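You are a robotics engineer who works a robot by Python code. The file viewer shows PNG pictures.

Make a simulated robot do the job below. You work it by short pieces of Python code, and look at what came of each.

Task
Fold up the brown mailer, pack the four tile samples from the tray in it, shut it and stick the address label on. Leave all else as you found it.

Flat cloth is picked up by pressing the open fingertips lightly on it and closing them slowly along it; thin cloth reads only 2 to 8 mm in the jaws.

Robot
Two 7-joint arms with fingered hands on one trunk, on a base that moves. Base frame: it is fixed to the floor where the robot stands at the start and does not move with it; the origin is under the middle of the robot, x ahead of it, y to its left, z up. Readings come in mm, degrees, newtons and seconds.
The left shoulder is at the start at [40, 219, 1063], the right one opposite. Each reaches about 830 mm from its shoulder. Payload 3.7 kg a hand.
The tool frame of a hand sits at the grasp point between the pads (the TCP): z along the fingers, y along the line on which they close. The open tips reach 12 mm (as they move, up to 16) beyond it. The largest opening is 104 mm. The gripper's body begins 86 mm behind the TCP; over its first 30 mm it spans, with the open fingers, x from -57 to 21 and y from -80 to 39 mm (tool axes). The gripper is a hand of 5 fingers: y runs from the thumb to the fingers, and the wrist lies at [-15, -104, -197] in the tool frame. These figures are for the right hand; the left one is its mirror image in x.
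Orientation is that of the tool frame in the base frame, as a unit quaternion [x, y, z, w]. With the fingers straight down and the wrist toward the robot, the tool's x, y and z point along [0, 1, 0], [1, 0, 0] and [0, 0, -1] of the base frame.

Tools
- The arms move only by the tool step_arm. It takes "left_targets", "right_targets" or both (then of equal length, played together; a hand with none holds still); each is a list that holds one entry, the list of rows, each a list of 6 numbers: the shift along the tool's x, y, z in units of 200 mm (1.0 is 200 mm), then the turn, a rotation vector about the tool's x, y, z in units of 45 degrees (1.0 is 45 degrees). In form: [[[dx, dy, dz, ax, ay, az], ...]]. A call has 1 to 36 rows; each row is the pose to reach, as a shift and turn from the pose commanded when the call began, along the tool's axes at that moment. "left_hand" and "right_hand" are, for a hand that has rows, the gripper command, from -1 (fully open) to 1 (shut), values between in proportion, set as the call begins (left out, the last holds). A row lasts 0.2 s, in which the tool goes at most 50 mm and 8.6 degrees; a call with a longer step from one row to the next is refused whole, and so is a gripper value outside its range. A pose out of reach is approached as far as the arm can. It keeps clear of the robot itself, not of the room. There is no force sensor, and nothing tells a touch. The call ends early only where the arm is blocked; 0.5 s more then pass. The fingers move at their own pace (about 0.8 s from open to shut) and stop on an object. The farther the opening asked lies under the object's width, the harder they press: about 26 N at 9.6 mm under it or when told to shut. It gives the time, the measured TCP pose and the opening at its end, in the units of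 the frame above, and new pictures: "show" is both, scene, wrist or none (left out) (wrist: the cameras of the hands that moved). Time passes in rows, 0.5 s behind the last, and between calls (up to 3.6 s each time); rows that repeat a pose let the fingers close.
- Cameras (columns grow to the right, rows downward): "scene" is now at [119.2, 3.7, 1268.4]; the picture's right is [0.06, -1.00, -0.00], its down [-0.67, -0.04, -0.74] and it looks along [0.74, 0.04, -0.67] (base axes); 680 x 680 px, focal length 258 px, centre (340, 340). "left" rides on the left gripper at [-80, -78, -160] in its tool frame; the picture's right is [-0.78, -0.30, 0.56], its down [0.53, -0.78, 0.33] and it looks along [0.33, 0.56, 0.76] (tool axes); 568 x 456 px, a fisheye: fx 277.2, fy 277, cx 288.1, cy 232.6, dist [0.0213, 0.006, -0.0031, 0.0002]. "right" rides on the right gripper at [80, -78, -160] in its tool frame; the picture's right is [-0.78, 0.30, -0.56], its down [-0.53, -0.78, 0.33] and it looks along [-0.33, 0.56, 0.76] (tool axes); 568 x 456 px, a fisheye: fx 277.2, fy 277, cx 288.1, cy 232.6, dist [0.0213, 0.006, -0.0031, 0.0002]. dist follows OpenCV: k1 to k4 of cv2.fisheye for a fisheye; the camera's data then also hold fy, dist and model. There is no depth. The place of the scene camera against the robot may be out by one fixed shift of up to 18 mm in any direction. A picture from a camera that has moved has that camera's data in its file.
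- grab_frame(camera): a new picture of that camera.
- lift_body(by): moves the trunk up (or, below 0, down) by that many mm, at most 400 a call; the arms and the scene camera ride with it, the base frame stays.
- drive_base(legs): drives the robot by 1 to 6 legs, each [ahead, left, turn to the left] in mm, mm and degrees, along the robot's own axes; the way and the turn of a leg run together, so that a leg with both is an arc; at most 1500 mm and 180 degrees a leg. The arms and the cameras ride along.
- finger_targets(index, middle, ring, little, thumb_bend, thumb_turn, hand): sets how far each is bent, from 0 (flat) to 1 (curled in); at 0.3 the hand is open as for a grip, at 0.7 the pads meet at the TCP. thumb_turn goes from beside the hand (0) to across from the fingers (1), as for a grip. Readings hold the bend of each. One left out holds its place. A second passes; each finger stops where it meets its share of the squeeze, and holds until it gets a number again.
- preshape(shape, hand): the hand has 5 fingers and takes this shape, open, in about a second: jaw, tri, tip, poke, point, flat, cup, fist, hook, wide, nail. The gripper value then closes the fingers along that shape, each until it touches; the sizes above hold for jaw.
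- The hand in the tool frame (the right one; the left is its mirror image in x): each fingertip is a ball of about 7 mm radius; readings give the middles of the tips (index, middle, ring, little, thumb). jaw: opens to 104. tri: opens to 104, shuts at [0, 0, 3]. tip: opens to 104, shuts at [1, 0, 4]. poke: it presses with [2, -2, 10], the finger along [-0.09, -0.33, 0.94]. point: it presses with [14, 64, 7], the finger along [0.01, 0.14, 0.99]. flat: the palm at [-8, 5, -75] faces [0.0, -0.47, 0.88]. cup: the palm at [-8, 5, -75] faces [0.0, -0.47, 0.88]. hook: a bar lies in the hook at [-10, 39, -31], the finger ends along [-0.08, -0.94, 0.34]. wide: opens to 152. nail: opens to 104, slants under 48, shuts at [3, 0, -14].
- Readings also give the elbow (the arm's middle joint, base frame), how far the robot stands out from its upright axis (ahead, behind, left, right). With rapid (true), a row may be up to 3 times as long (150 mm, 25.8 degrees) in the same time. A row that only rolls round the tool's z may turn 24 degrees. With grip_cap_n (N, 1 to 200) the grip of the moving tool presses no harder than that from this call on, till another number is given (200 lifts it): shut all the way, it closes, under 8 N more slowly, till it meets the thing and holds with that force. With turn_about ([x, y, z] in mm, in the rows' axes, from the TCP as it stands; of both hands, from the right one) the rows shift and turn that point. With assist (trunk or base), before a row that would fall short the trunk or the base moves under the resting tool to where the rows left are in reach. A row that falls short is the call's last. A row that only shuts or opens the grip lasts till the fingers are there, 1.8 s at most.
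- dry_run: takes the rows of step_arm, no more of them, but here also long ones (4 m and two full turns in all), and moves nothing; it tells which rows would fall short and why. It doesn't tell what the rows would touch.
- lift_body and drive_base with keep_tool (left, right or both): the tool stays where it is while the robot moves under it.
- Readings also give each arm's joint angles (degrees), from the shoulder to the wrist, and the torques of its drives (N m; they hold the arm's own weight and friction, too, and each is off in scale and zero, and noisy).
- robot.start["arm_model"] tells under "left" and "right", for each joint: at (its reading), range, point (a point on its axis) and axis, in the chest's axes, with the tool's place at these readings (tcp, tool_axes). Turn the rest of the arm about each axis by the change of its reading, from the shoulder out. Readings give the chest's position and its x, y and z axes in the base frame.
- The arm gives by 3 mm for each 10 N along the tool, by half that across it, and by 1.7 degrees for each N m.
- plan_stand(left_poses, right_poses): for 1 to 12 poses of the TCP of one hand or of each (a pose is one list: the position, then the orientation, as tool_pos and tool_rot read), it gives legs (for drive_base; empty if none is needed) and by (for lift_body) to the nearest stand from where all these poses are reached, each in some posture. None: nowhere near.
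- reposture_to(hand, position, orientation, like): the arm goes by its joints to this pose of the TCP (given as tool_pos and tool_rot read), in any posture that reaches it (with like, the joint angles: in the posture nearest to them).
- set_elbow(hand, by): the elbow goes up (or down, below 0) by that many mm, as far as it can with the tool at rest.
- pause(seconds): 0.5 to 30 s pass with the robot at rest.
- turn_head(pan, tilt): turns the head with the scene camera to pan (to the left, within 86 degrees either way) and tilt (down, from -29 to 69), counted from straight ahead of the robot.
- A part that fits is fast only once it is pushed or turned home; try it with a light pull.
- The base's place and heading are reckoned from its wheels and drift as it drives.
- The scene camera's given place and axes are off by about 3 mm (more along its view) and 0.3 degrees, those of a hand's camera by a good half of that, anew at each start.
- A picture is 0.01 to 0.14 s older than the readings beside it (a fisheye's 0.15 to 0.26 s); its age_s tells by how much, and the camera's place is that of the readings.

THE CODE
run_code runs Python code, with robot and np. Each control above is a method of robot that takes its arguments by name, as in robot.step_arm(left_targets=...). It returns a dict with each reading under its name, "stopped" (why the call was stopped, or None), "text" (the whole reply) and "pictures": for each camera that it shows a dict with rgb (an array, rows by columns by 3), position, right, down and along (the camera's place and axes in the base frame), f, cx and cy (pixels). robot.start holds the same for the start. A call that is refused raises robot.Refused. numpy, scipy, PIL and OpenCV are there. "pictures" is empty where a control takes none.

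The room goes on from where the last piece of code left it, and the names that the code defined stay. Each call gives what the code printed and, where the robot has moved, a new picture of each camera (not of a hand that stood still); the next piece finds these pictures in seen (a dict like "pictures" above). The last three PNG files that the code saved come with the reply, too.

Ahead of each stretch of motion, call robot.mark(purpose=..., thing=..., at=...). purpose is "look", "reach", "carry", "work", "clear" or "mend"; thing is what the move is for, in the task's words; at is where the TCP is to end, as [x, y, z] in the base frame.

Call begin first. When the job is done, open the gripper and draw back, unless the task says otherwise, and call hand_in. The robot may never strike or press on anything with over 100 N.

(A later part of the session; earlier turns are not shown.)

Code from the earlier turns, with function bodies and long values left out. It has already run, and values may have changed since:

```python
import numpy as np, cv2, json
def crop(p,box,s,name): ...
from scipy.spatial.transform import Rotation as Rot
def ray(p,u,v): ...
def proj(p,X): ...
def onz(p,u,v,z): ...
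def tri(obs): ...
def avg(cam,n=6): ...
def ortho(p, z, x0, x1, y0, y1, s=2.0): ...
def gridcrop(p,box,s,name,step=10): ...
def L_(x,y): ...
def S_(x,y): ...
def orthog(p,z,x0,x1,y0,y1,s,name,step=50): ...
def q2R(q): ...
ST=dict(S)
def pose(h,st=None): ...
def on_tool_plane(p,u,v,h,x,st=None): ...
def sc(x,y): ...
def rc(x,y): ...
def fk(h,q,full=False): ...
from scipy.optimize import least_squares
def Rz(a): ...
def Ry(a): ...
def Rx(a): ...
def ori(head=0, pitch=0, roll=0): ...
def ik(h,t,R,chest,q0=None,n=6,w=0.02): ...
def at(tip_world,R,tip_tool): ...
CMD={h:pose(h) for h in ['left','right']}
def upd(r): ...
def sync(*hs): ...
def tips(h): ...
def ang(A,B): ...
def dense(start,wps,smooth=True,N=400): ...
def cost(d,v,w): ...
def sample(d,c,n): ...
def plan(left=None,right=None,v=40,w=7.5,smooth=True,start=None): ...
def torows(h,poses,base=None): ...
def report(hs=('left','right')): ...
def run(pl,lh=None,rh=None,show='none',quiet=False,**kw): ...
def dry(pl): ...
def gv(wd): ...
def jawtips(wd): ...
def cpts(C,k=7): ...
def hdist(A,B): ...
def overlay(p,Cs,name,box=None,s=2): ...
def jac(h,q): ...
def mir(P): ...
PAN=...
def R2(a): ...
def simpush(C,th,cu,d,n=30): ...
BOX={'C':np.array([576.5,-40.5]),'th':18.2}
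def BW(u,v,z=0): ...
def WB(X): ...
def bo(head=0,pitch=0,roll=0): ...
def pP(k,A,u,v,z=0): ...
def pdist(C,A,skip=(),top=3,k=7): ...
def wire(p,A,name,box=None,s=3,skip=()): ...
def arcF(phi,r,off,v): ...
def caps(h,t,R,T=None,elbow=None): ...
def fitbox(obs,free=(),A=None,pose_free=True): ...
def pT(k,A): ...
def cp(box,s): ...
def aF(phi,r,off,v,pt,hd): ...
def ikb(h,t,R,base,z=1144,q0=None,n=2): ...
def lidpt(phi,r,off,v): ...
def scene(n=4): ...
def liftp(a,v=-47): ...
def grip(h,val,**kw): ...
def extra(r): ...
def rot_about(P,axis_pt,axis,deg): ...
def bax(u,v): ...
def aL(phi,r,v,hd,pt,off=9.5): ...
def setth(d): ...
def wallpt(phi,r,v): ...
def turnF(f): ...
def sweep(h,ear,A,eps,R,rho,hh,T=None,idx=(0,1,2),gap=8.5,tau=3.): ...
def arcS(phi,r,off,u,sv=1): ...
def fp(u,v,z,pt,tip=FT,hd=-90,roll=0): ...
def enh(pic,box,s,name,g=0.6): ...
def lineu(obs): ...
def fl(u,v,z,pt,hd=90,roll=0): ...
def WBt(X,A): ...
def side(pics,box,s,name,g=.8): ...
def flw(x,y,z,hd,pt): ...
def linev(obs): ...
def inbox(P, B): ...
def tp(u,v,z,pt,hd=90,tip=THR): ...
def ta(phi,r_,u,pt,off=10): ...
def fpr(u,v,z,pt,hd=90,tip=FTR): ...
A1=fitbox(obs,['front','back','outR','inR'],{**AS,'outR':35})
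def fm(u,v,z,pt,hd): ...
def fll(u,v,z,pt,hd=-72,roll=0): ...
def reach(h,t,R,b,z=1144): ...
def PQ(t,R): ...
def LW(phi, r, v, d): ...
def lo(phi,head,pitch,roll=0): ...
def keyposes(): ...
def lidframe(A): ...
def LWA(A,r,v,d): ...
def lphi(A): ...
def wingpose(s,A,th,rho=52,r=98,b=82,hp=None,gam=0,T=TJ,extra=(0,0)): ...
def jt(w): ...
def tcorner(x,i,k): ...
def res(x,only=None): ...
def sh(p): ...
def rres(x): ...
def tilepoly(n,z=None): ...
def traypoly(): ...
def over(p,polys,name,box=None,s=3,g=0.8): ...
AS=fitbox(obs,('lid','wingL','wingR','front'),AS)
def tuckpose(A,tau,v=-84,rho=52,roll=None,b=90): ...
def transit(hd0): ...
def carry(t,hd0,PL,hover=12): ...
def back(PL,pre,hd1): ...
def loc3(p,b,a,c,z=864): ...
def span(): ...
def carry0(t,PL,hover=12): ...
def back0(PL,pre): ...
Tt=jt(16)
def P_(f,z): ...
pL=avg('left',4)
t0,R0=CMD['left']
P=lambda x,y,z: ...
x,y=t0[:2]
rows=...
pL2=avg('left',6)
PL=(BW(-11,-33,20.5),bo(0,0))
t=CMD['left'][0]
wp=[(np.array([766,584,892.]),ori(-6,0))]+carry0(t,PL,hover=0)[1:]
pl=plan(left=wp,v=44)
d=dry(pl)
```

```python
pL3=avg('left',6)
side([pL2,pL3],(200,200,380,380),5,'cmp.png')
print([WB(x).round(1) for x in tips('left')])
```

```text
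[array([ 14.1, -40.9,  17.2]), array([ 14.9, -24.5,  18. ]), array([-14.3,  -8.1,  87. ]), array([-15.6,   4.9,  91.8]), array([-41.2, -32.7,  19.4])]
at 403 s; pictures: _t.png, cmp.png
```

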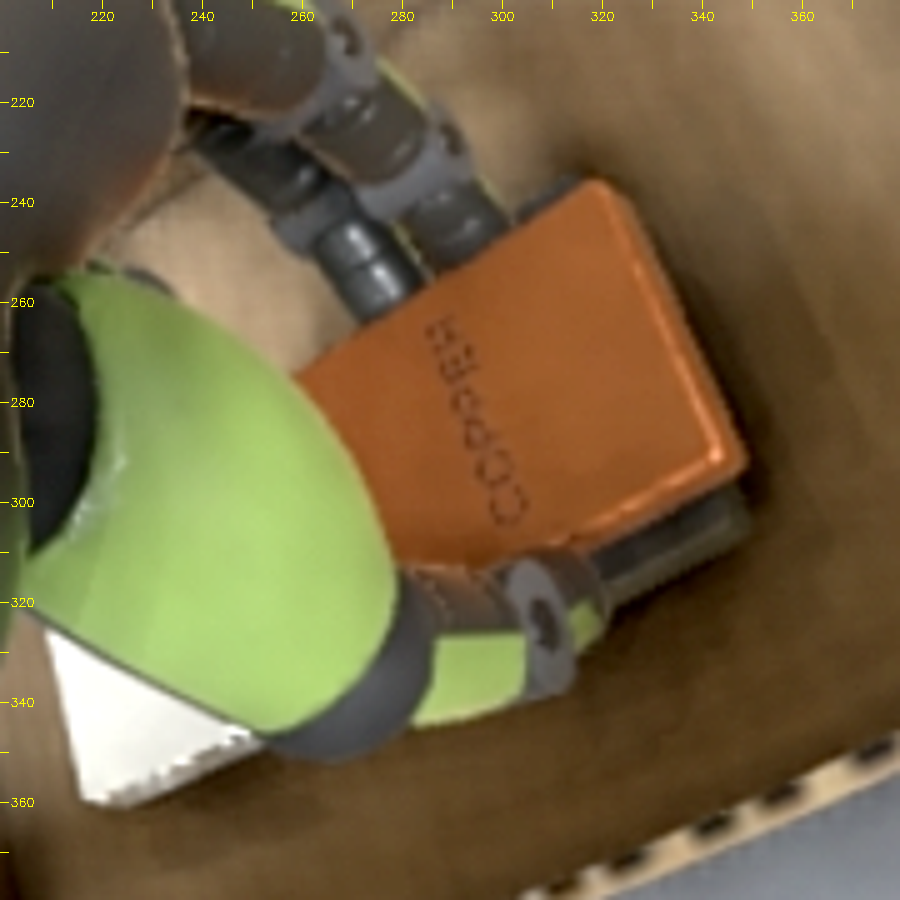

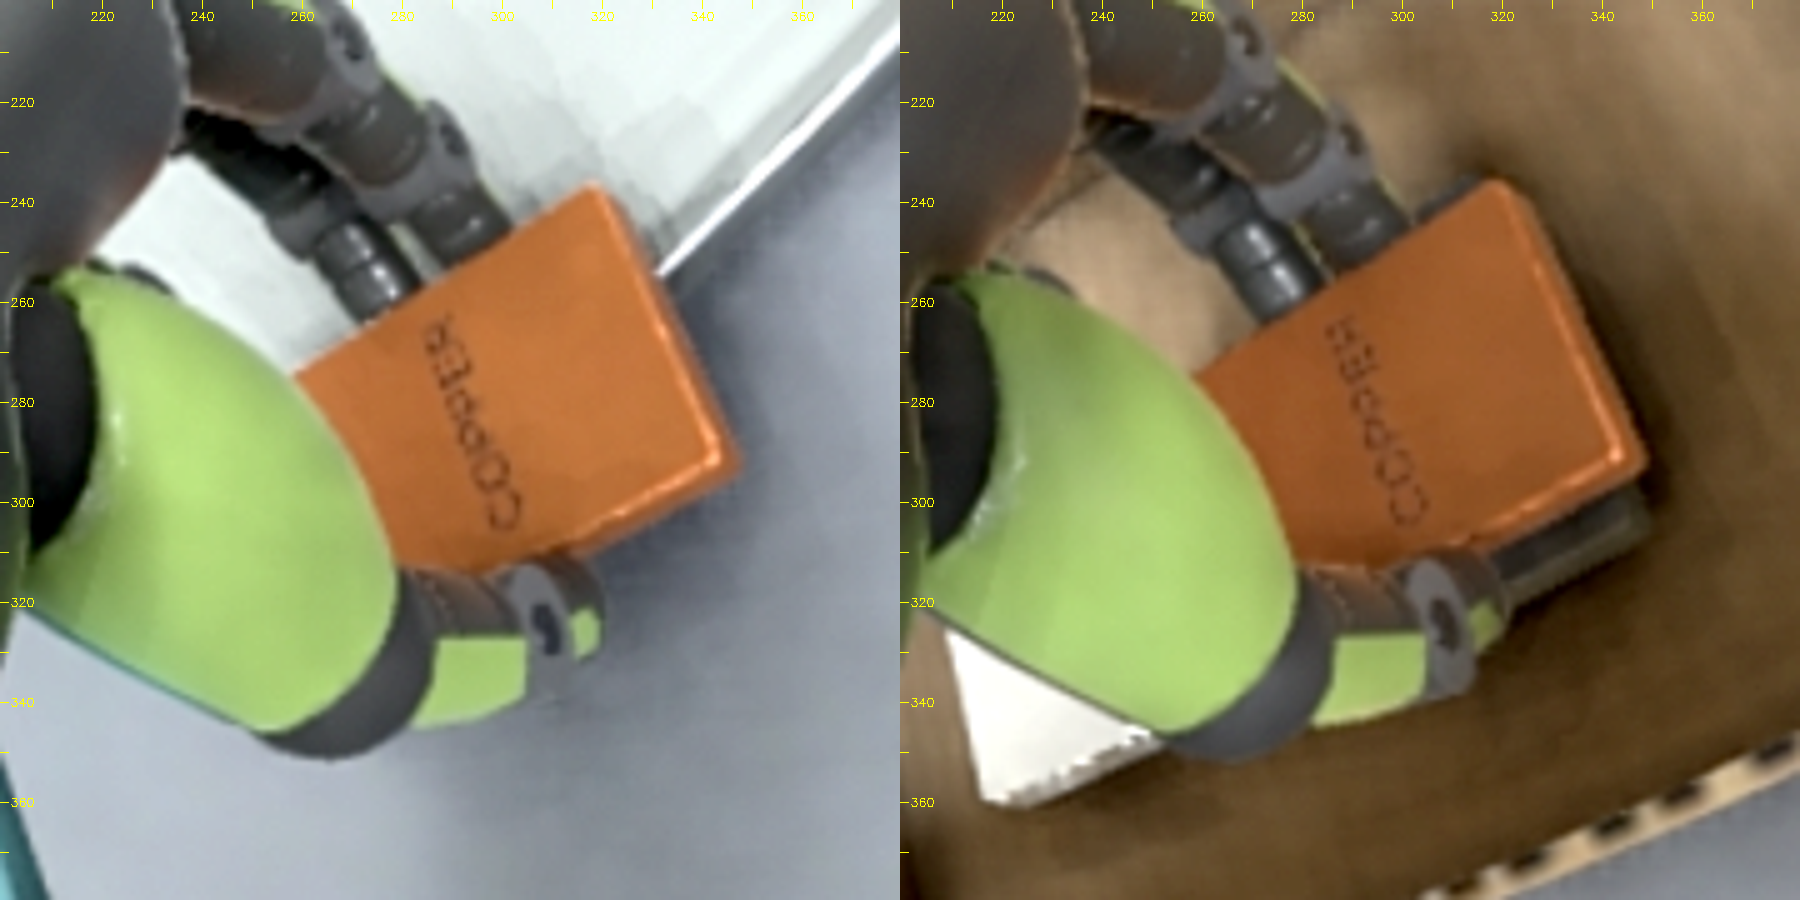

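```python
HOLD=(BW(-12,-33,23),bo(0,0))
CL=caps('left',*HOLD,T=Tt,elbow=[582,437,1089])
print(PAN['tuck'],PAN['wingR'])
for tau,lid in((0,6.4),(30,8),(60,10),(90,10),(110,10)):
    A={**AS,'lid':lid,'tuck':tau}
    t,R=tuckpose(A,tau)
    q,e,mg,el,wr=ikb('right',t,R,(234.8,262.7,0),n=6)
    C=caps('right',t,R,jt(3))
    print(tau,WB(t).round(),np.round(q),e,mg,el.round(),hdist(C,CL),pdist(C,A,skip=('tuck',),top=2),pdist(CL,A,skip=('base',),top=2))
TJ=jt(56)
for th,rho,lid in ((2,57,6.4),(15,58,13),(30,57,17),(46,56,20),(62,54,20),(80,51,17),(95,49,14),(112,48,12)):
    A={**AS,'lid':lid,'tuck':55,'wingR':th}
    t,R=wingpose(-1,A,th,rho,80,b=86,hp=87,T=TJ)
    q,e,mg,el,wr=ikb('right',t,R,(234.8,262.7,0),n=6)
    C=caps('right',t,R,TJ)
    print(th,WB(t).round(),np.round(q),e,mg,el.round(),hdist(C,CL),pdist(C,A,top=3),pdist(CL,A,skip=('base',),top=1))
```

```text
[(299, -104), (362, -104), (369, -95), (369, 95), (362, 104), (299, 104)] [(160, -127), (180, -150), (215, -174), (271, -174), (292, -109), (151, -109)]
0 [ 69. -87. 275.] [ 30.  33.   5. 101.  98. -60.  46.] 0.0024573683033281345 42.897944446276455 [ 423. -129.  925.] (99.2, 'wrist', 'cam') [(6.4, 'lid', 'f3'), (13.8, 'wingR', 'f3')] [(26.5, 'front', 'thenar'), (43.6, 'back', 'p1')]
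30 [ 38. -87. 266.] [ 62.  71. -74. 100.  34.  41. 110.] 0.0048046671663161495 44.28014475059011 [ 384. -248. 1094.] (81.1, 'wrist', 'cam') [(6.9, 'lid', 'f3'), (15.6, 'wingR', 'f3')] [(26.5, 'front', 'thenar'), (43.6, 'back', 'p1')]
60 [ 15. -88. 243.] [ 43.  60. -52.  90.  22.  62.  89.] 0.0024836787264113378 53.17709533073129 [ 398. -223. 1029.] (64.0, 'thenar', 'cam') [(7.6, 'lid', 'f3'), (16.3, 'wingR', 'f3')] [(26.5, 'front', 'thenar'), (43.6, 'back', 'p1')]
90 [ 10. -88. 217.] [ 40.  46. -39.  73.   3.  84.  77.] 0.014069141400497665 30.501559343953275 [ 434. -174.  980.] (67.8, 'thenar', 'cam') [(8.1, 'lid', 'f3'), (8.9, 'wingR', 'palm')] [(26.5, 'front', 'thenar'), (43.6, 'back', 'p1')]
110 [ 15. -88. 199.] [ 49.  41. -46.  60.  -0. 101.  61.] 0.025418646988399487 14.191588500604723 [ 471. -152.  994.] (60.1, 'p0', 'cam') [(2.8, 'wingR', 'palm'), (8.4, 'lid', 'f3')] [(26.5, 'front', 'thenar'), (36.8, 'tuck', 'wrist')]
2 [ 119. -167.  157.] [ 35.  30.   8.  65. 108. -76.  13.] 0.0060908796226531664 38.74248792239143 [ 447. -114.  932.] (132.0, 'th', 'palm') [(-1.0, 'wingR', 'th'), (48.4, 'lid', 'th'), (80.6, 'outR', 'th')] [(26.5, 'front', 'thenar')]
15 [  96. -168.  155.] [ 30.  30.  10.  71. 109. -76.  15.] 0.005946614808455618 39.37160244268651 [ 425. -119.  920.] (123.3, 'th', 'palm') [(-1.0, 'wingR', 'th'), (49.7, 'lid', 'th'), (78.8, 'outR', 'th')] [(26.5, 'front', 'thenar')]
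30 [  77. -164.  150.] [ 25.  31.  11.  77. 109. -75.  16.] 0.00572042740833079 40.313229921003625 [ 406. -120.  908.] (112.4, 'th', 'palm') [(-1.0, 'wingR', 'th'), (49.0, 'lid', 'th'), (63.8, 'outR', 'f2')] [(26.5, 'front', 'thenar')]
46 [  60. -156.  143.] [ 21.  30.  13.  82. 109. -73.  17.] 0.005440218722760098 41.51080528564165 [ 388. -118.  898.] (99.8, 'th', 'back') [(-1.0, 'wingR', 'th'), (42.0, 'lid', 'f1'), (47.1, 'outR', 'f2')] [(26.5, 'front', 'thenar')]
62 [  51. -144.  141.] [ 18.  29.  13.  86. 109. -72.  18.] 0.005096592010726286 43.01001536361622 [ 378. -114.  891.] (86.7, 'th', 'back') [(-1.0, 'wingR', 'th'), (26.7, 'lid', 'f1'), (33.3, 'outR', 'f3')] [(26.5, 'front', 'thenar')]
80 [  50. -128.  143.] [ 17.  28.  12.  88. 108. -70.  20.] 0.004683769727206367 44.92929532031731 [ 375. -109.  887.] (72.4, 'th', 'back') [(-1.0, 'wingR', 'th'), (12.8, 'lid', 'f1'), (22.9, 'outR', 'f3')] [(26.5, 'front', 'thenar')]
95 [  52. -115.  146.] [ 18.  28.  11.  90. 107. -68.  21.] 0.004369287990815024 46.53432316842792 [ 377. -105.  885.] (61.8, 'th', 'back') [(-1.0, 'wingR', 'th'), (8.2, 'lid', 'f2'), (21.6, 'outR', 'f3')] [(26.5, 'front', 'thenar')]
112 [  56. -101.  148.] [ 18.  27.   9.  91. 105. -67.  22.] 0.004063600473583801 48.284026068320074 [ 381. -101.  884.] (51.2, 'th', 'back') [(-1.0, 'wingR', 'th'), (9.3, 'lid', 'f3'), (26.2, 'outR', 'f3')] [(26.5, 'front', 'thenar')]
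at 403 s; pictures: none, as the robot has not moved
```

```python
pR=avg('right',4); pS=scene(4)
wire(pR,AS,'wR.png',None,2); wire(pS,AS,'wS.png',(320,250,520,450),5)
```

```text
at 403 s; pictures: wR.png, wS.png
```

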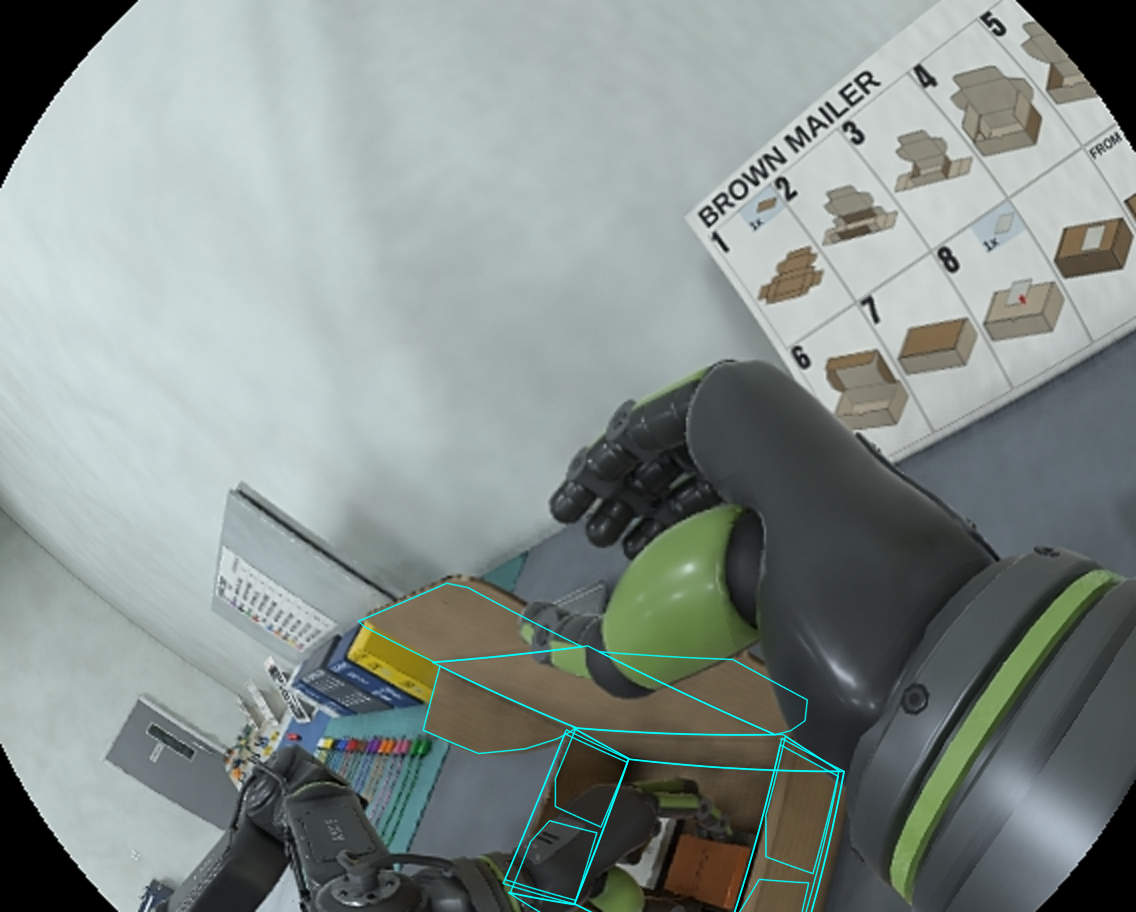

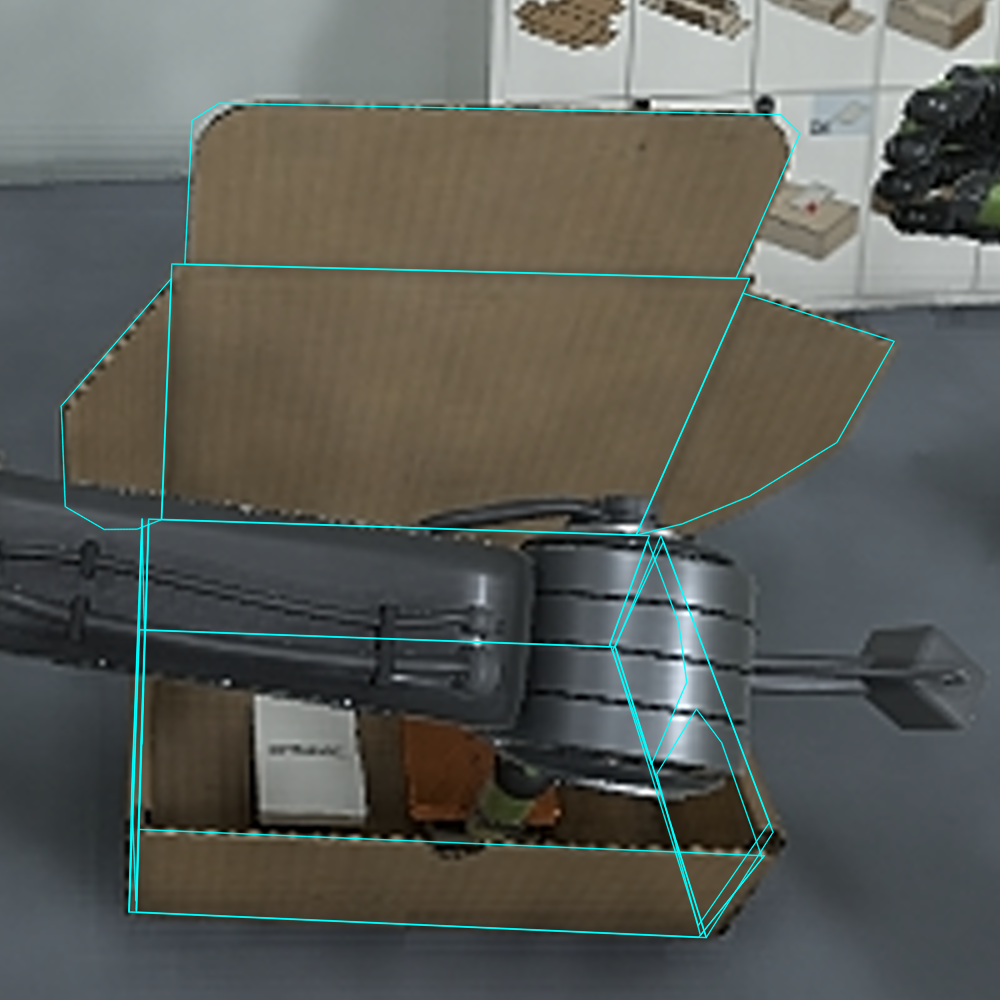

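```python
robot.mark(purpose='reach',thing='tuck flap of the mailer',at=tuckpose(AS,0)[0].round().tolist())
R=bo(0,0)
L=[(BW(-11,-33,z),R) for z in (21.5,22.5,30,36)]
Rr=[tuckpose(AS,0,v=v) for v in (-145,-118,-94,-84)]
r=run({'left':L,'right':Rr},lh=gv(54),show='wrist')
```

```text
left tcp [675.1 124.3 892.2] err [0.2 0.5 1.9] 0.5 deg w 53.9 q [82, -5, -92, 92, 45, -93, 96] elb [ 585.  435. 1099.]
   tips tool [[-9.3, 34.5, 4.6], [7.9, 34.0, 4.9], [24.4, -6.7, -56.1], [36.5, -8.4, -63.3], [-0.5, -35.2, 2.9]] tq [11.74, -0.59, 6.92, -0.92, -0.69, -0.45, -0.11]
right tcp [ 755.3   67.2 1130.6] err [ 0.1 -2.2  1.7] 0.3 deg w 30.5 q [36, 57, -22, 101, 127, -36, 33] elb [ 388. -217. 1010.]
   tips tool [[5.9, 22.2, 4.1], [-10.4, 21.6, 4.7], [-26.8, 21.3, 0.3], [-43.1, 23.7, -11.8], [0.2, -22.8, 2.7]] tq [10.34, 7.32, 5.97, 3.27, 0.34, 1.16, -0.03]
at 404 s; pictures: scene, right, left
```

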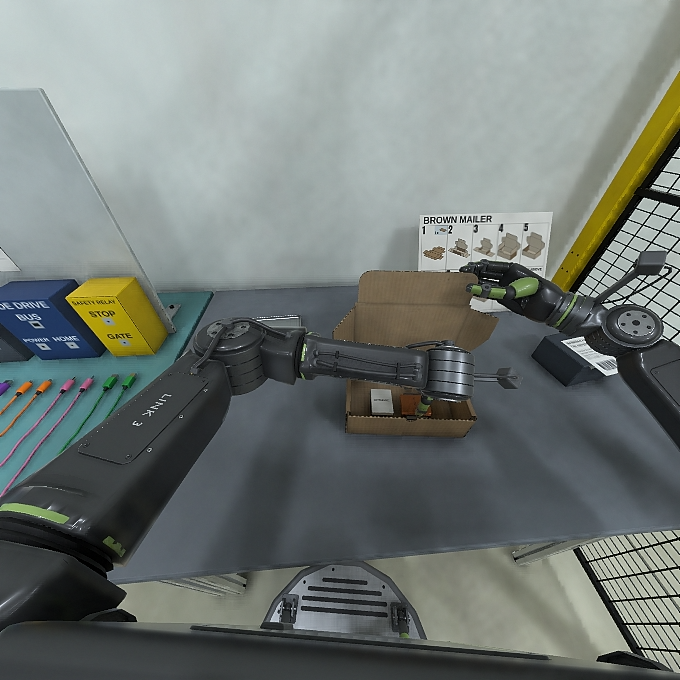

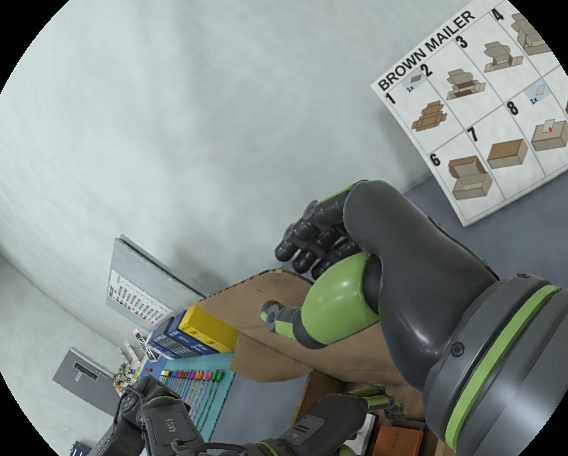

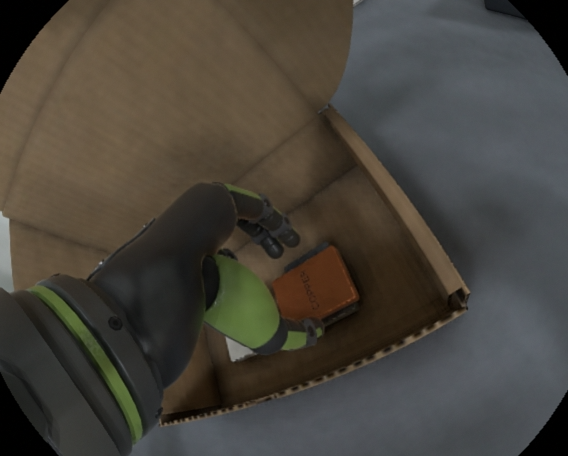

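```python
R=bo(0,0)
L=[(BW(-12,-34,z),R) for z in (36,36,34,28,23.5)]
Rr=[tuckpose(AS,0,v=-83)]*5
robot.mark(purpose='reach',thing='tuck flap of the mailer',at=Rr[0][0].round().tolist())
r=run({'left':L,'right':Rr},lh=gv(14),rh=1,grip_cap_n=14,show='wrist')
```

```text
left tcp [674.  122.9 885.1] err [0.1 0.1 7.3] 0.4 deg w 13.1 q [81, -5, -92, 91, 44, -93, 96] elb [ 582.  436. 1091.]
   tips tool [[-8.2, 14.4, 3.6], [7.6, 13.7, 4.2], [24.5, -7.1, -55.0], [36.0, -8.0, -61.9], [-0.7, -14.8, 2.9]] tq [8.15, -0.31, 3.97, -1.52, 0.27, -0.26, -0.19]
right tcp [ 753.7   68.7 1130.4] err [-1.5 -1.7  1.5] 0.3 deg w 0.0 q [36, 57, -22, 101, 127, -35, 33] elb [ 392. -220. 1009.]
   tips tool [[6.1, 6.7, 3.6], [-10.8, 5.8, 5.6], [-26.6, 3.7, 1.1], [-43.0, 4.7, -12.5], [-0.1, -11.8, 4.1]] tq [10.33, 7.0, 6.15, 3.75, 0.36, 0.79, -0.06]
at 406 s; pictures: scene, right, left
```

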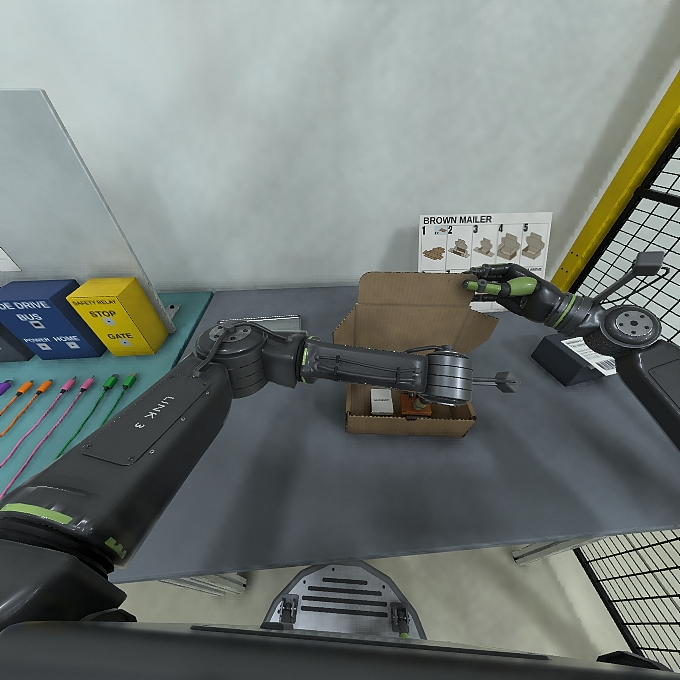

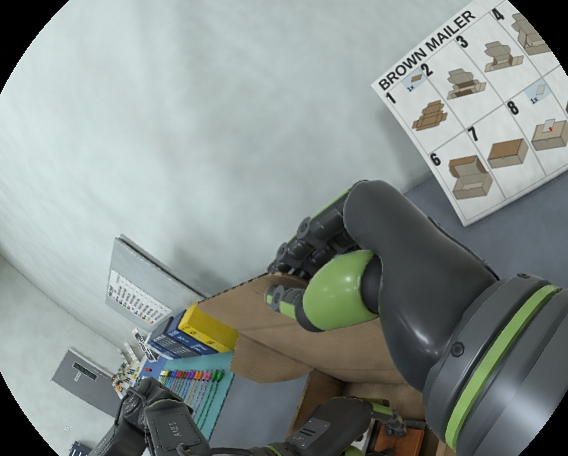

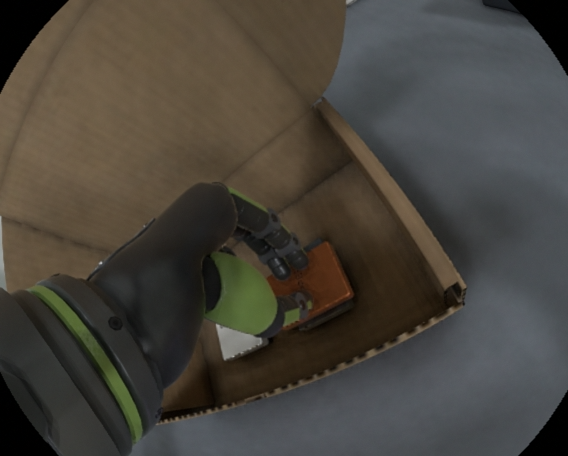

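```python
def tk(tau,lid,lead=0,v=-83,rho=52): 
    A={**AS,'lid':lid}; t,R=tuckpose(A,tau,v=v,rho=rho,roll=tau+lead); return (t+R[:,1]*1.0,R)
wp=[tk(10,7,5),tk(30,8,7),tk(55,9,7),tk(80,10,5),tk(100,10,2),tk(112,10,0)]
pl=plan(right=wp,v=30,w=7.5); d=dry(pl); print(d['text'][:60],len(pl['right']))
assert 'every row' in d['text']
robot.mark(purpose='work',thing='tuck flap of the mailer',at=wp[-1][0].round().tolist())
r=run(pl,show='wrist'); report(['left'])
```

```text
17 rows; every row is in reach
right fingertips at the last pose, as now bent (base frame): [[694.0, 72.0, 1055.0], [709.0, 73.0, 1062.0], [724.0, 69.0, 1071.0], [738.0, 57.0, 1077.0], [705.0, 72.0, 1046.0]]
every row is in reach
right fingertips at the last pose, as  17
STOPPED stopped in row 10 (right hand): the arm was blocked; the commanded pose is now the measured one
time_s: 408.4
left_tool_pos: [671.6, 123.6, 886.5]
left_tool_rot: [0.708, 0.706, -0.003, 0.001]
left_gripper_width: 14.1
left_shape: tri
left_bend: [0.65, 0.65, 0.95, 0.96, 0.65, 1.0]
left_fingertips: [[-9.1, 14.1, 4.3], [7.6, 13.7, 4.2], [24.5, -7.1, -55.0], [36.0, -8.0, -61.9], [-0.2, -16.0, 2.8]]
left_joint angles: [80.4, -4.9, -92.2, 90.6, 43.8, -92.4, 95.8]
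left_joint torques: [11.26, -0.79, 5.93, -0.46, -0.39, -0.55, -0.14]
left_elbow: [581.8, 433.6, 1091.7]
right_tool_pos: [705.1, 68.0, 1115.2]
right_tool_rot: [0.172, 0.683, 0.69, -0.169]
right_gripper_width: 0.0
right_shape: jaw
right_
right wanted [ 701.3   70.3 1052.9]
right tcp [ 705.1   68.  1115.2] err [0. 0. 0.] 0.0 deg w 0.0 q [24, 26, 6, 91, 138, -64, -38] elb [405. -95. 895.]
   tips tool [[5.9, 10.9, 4.3], [-11.2, 0.3, 2.8], [-27.9, 1.4, -1.6], [-42.5, 1.9, -12.8], [4.8, -4.2, 2.6]] tq [11.32, 5.6, 2.76, 5.11, -0.18, 0.24, -0.37]
left tcp [671.6 123.6 886.5] err [-2.3  0.8  8.7] 0.5 deg w 14.1 q [80, -5, -92, 91, 44, -92, 96] elb [ 582.  434. 1092.]
   tips tool [[-9.1, 14.1, 4.3], [7.6, 13.7, 4.2], [24.5, -7.1, -55.0], [36.0, -8.0, -61.9], [-0.2, -16.0, 2.8]] tq [11.26, -0.79, 5.93, -0.46, -0.39, -0.55, -0.14]
at 408 s; pictures: scene, right
```

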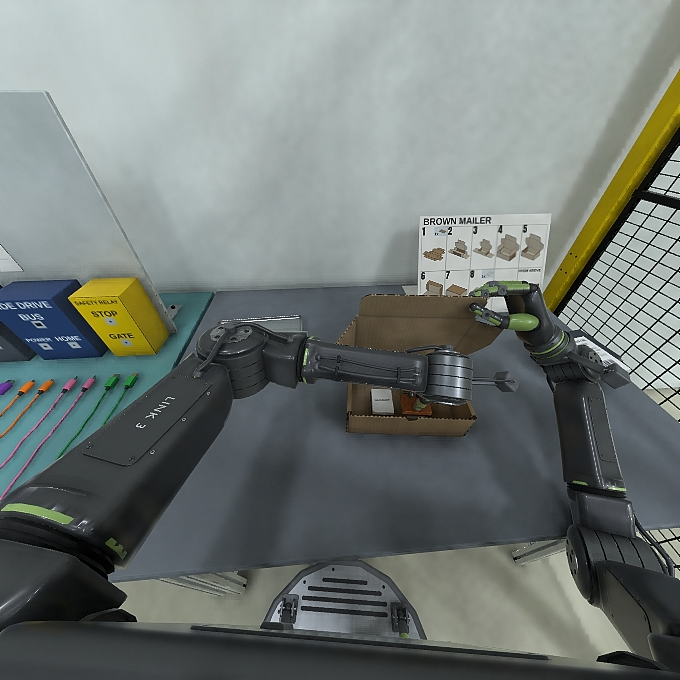

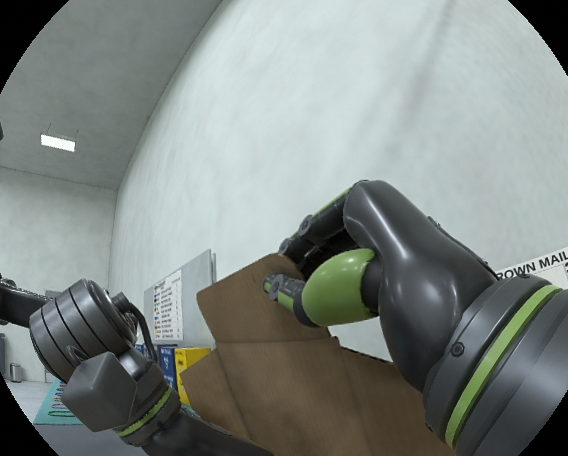

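```python
CH=np.array([229.5,264.2,1145.])
def ikel(h,t,R,q0,elz,ch=None):
    ch=CH if ch is None else ch
    def res(q):
        a,b,P=fk(h,q,True); return np.r_[a+ch-t,Rot.from_matrix(b@R.T).as_rotvec()*200,(P[3][2]+ch[2]-elz)*0.3]
    o=least_squares(res,q0); P=fk(h,o.x,True)[2]+ch
    return o.x,np.linalg.norm(o.fun[:6]),P[3],P[5]
q0=np.array(ST['right_joint angles']); t,R=pose('right')
print(fk('right',q0)[0]+CH,t)
for ez in (900,940,980,1020,1060,1100):
    q,e,el,wr=ikel('right',t,R,q0,ez); q0=q; print(ez,q.round(),round(e,1),el.round(),wr.round())
print('roll now',lphi(AS)-np.degrees(np.arctan2(R[0,1],R[2,1])), WB(t))
pR=avg('right',4); pS=scene(4)
A1={**AS,'lid':15,'tuck':42}
wire(pR,A1,'wR.png',(100,200,480,456),3); wire(pS,A1,'wS.png',(320,250,560,450),5)
```

```text
[ 704.08861939   72.83596629 1116.09672743] [ 705.1   68.  1115.2]
Traceback (most recent call last):
  File "code258", line 11, in <module>
    q,e,el,wr=ikel('right',t,R,q0,ez); q0=q; print(ez,q.round(),round(e,1),el.round(),wr.round())
              ~~~~^^^^^^^^^^^^^^^^^^^
  File "code258", line 6, in ikel
    o=least_squares(res,q0); P=fk(h,o.x,True)[2]+ch
  File "code258", line 5, in res
    a,b,P=fk(h,q,True); return np.r_[a+ch-t,Rot.from_matrix(b@R.T).as_rotvec()*200,(P[3][2]+ch[2]-elz)*0.3]
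    ^^^^^
ValueError: too many values to unpack (expected 3)
at 408 s; pictures: none, as the robot has not moved
```

```python
def ikel(h,t,R,q0,elz,ch=None):
    ch=CH if ch is None else ch
    def res(q):
        o=fk(h,q,True); a,b,P=o[:3]; return np.r_[a+ch-t,Rot.from_matrix(b@R.T).as_rotvec()*200,(P[3][2]+ch[2]-elz)*0.3]
    o=least_squares(res,q0); P=fk(h,o.x,True)[2]+ch
    return o.x,np.linalg.norm(o.fun[:6]),P[3],P[5]
q0=np.array(ST['right_joint angles']); t,R=pose('right')
for ez in (900,940,980,1020,1060,1100):
    q,e,el,wr=ikel('right',t,R,q0,ez); q0=q; print(ez,q.round(),round(e,1),el.round(),wr.round())
print('roll now',lphi(AS)-np.degrees(np.arctan2(R[0,1],R[2,1])), WB(t))
pR=avg('right',4); pS=scene(4)
A1={**AS,'lid':15,'tuck':42}
wire(pR,A1,'wR.png',(100,200,480,456),3); wire(pS,A1,'wS.png',(320,250,560,450),5)
```

```text
900 [ 24.  28.   3.  91. 142. -63. -41.] 0.0 [ 399. -106.  900.] [ 668. -128. 1014.]
940 [ 25.  42. -12.  91. 164. -56. -57.] 0.0 [ 387. -164.  940.] [ 668. -128. 1014.]
980 [ 30.  52. -27.  91. 182. -54. -70.] 0.0 [ 385. -198.  980.] [ 668. -128. 1014.]
1020 [ 39.  59. -43.  91. 197. -56. -81.] 0.0 [ 389. -219. 1020.] [ 668. -128. 1014.]
1060 [ 53.  64. -65.  91. 210. -59. -91.] 0.0 [ 397. -231. 1060.] [ 668. -128. 1014.]
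1100 [ 72.  66. -90.  91. 222. -65. -99.] 0.0 [ 408. -235. 1100.] [ 668. -128. 1014.]
roll now 58.66260195580993 [ 19.07868532 -88.80837176 260.9       ]
at 408 s; pictures: wR.png, wS.png
```

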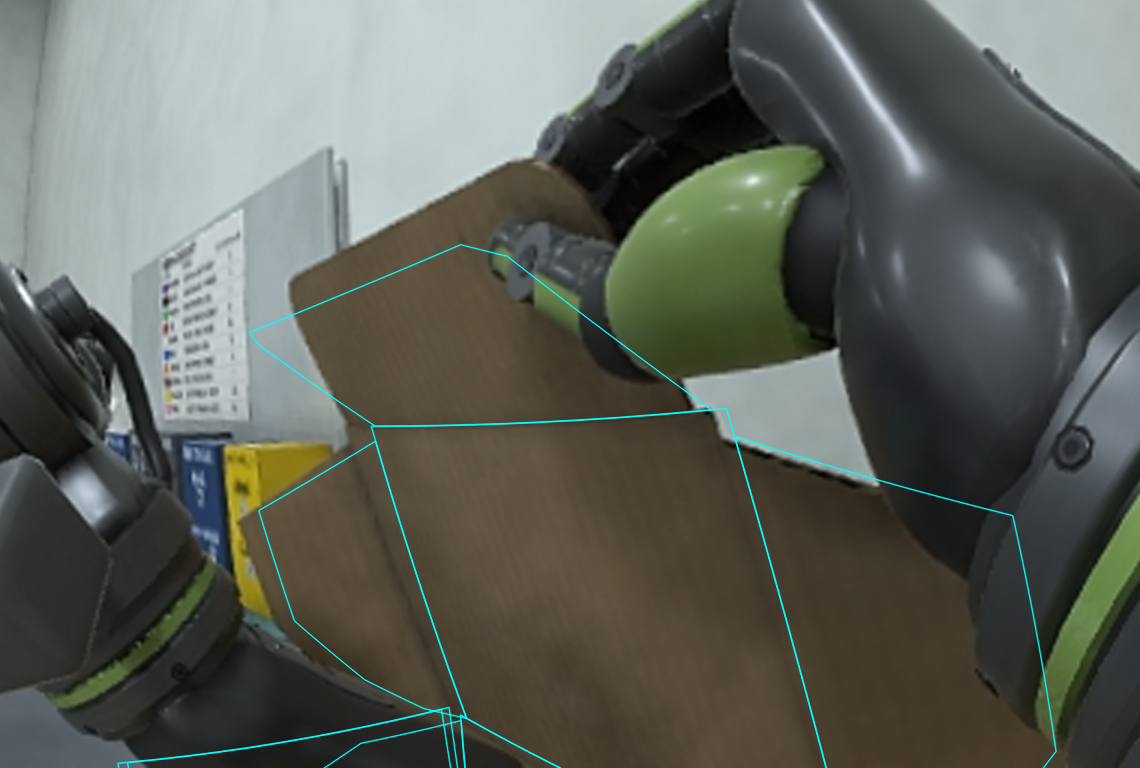

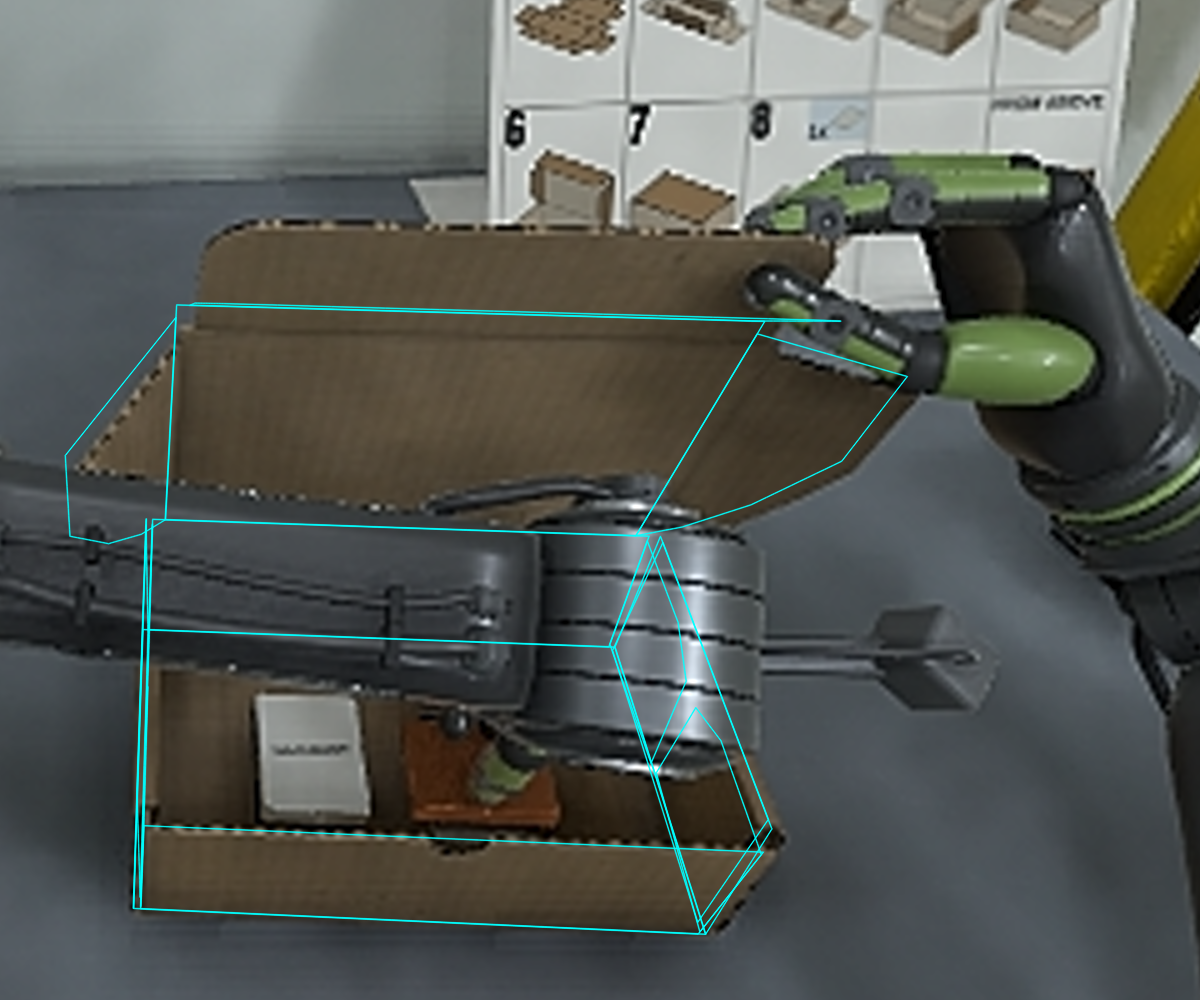

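```python
B0={k:(v.copy() if hasattr(v,'copy') else v) for k,v in BOX.items()}
obs=[(pR,(340.3,345.7),'lid',(292,-109)),(pR,(215,341.5),'lid',(299,109)),(pR,(180,373),'wingL',(271,174)),
 (pS,(359,315.6),'lid',(299,104)),(pS,(503,328.6),'wingR',(271,-174)),(pS,(335.3,343.3),'wingL',(271,174)),
 (pR,(197,293),'tuck',(364,99)),(pS,(363,296.5),'tuck',(364,99))]
A1=fitbox(obs,('lid','tuck','wingL','wingR'),AS,pose_free=False)
wire(pR,A1,'wR.png',(100,200,480,456),3); wire(pS,A1,'wS.png',(320,250,560,450),5)
Ti=np.linalg.inv(pT('tuck',A1)); print([(Ti@np.r_[x,1])[:3].round(1) for x in tips('right')])
```

```text
C [685.9 156.8] th 0.1 {'back': 87, 'lid': 17.5, 'front': 85.3, 'earBR': 90, 'earBL': 90, 'earFR': 90, 'earFL': 90, 'wingR': 4.7, 'wingL': 57.3, 'tuck': 11.3, 'tilt': 0, 'outL': 90, 'inL': 178, 'outR': 90, 'inR': 178, 'roll': 0, 'dz': 0} res [-2.1  2.6  3.7  1.3  1.2  0.3 -1.6 -2.5 -0.7  0.2 -0.6  1.8  0.9  5.3
 -1.  -2.2]
[array([359. , -84.6,  -2.7]), array([338.9, -86. ,  -4.2]), array([326.1, -90.5, -15. ]), array([ 314.6, -101.8,  -23.9]), array([349.2, -86.1,   8.8])]
at 408 s; pictures: wR.png, wS.png
```

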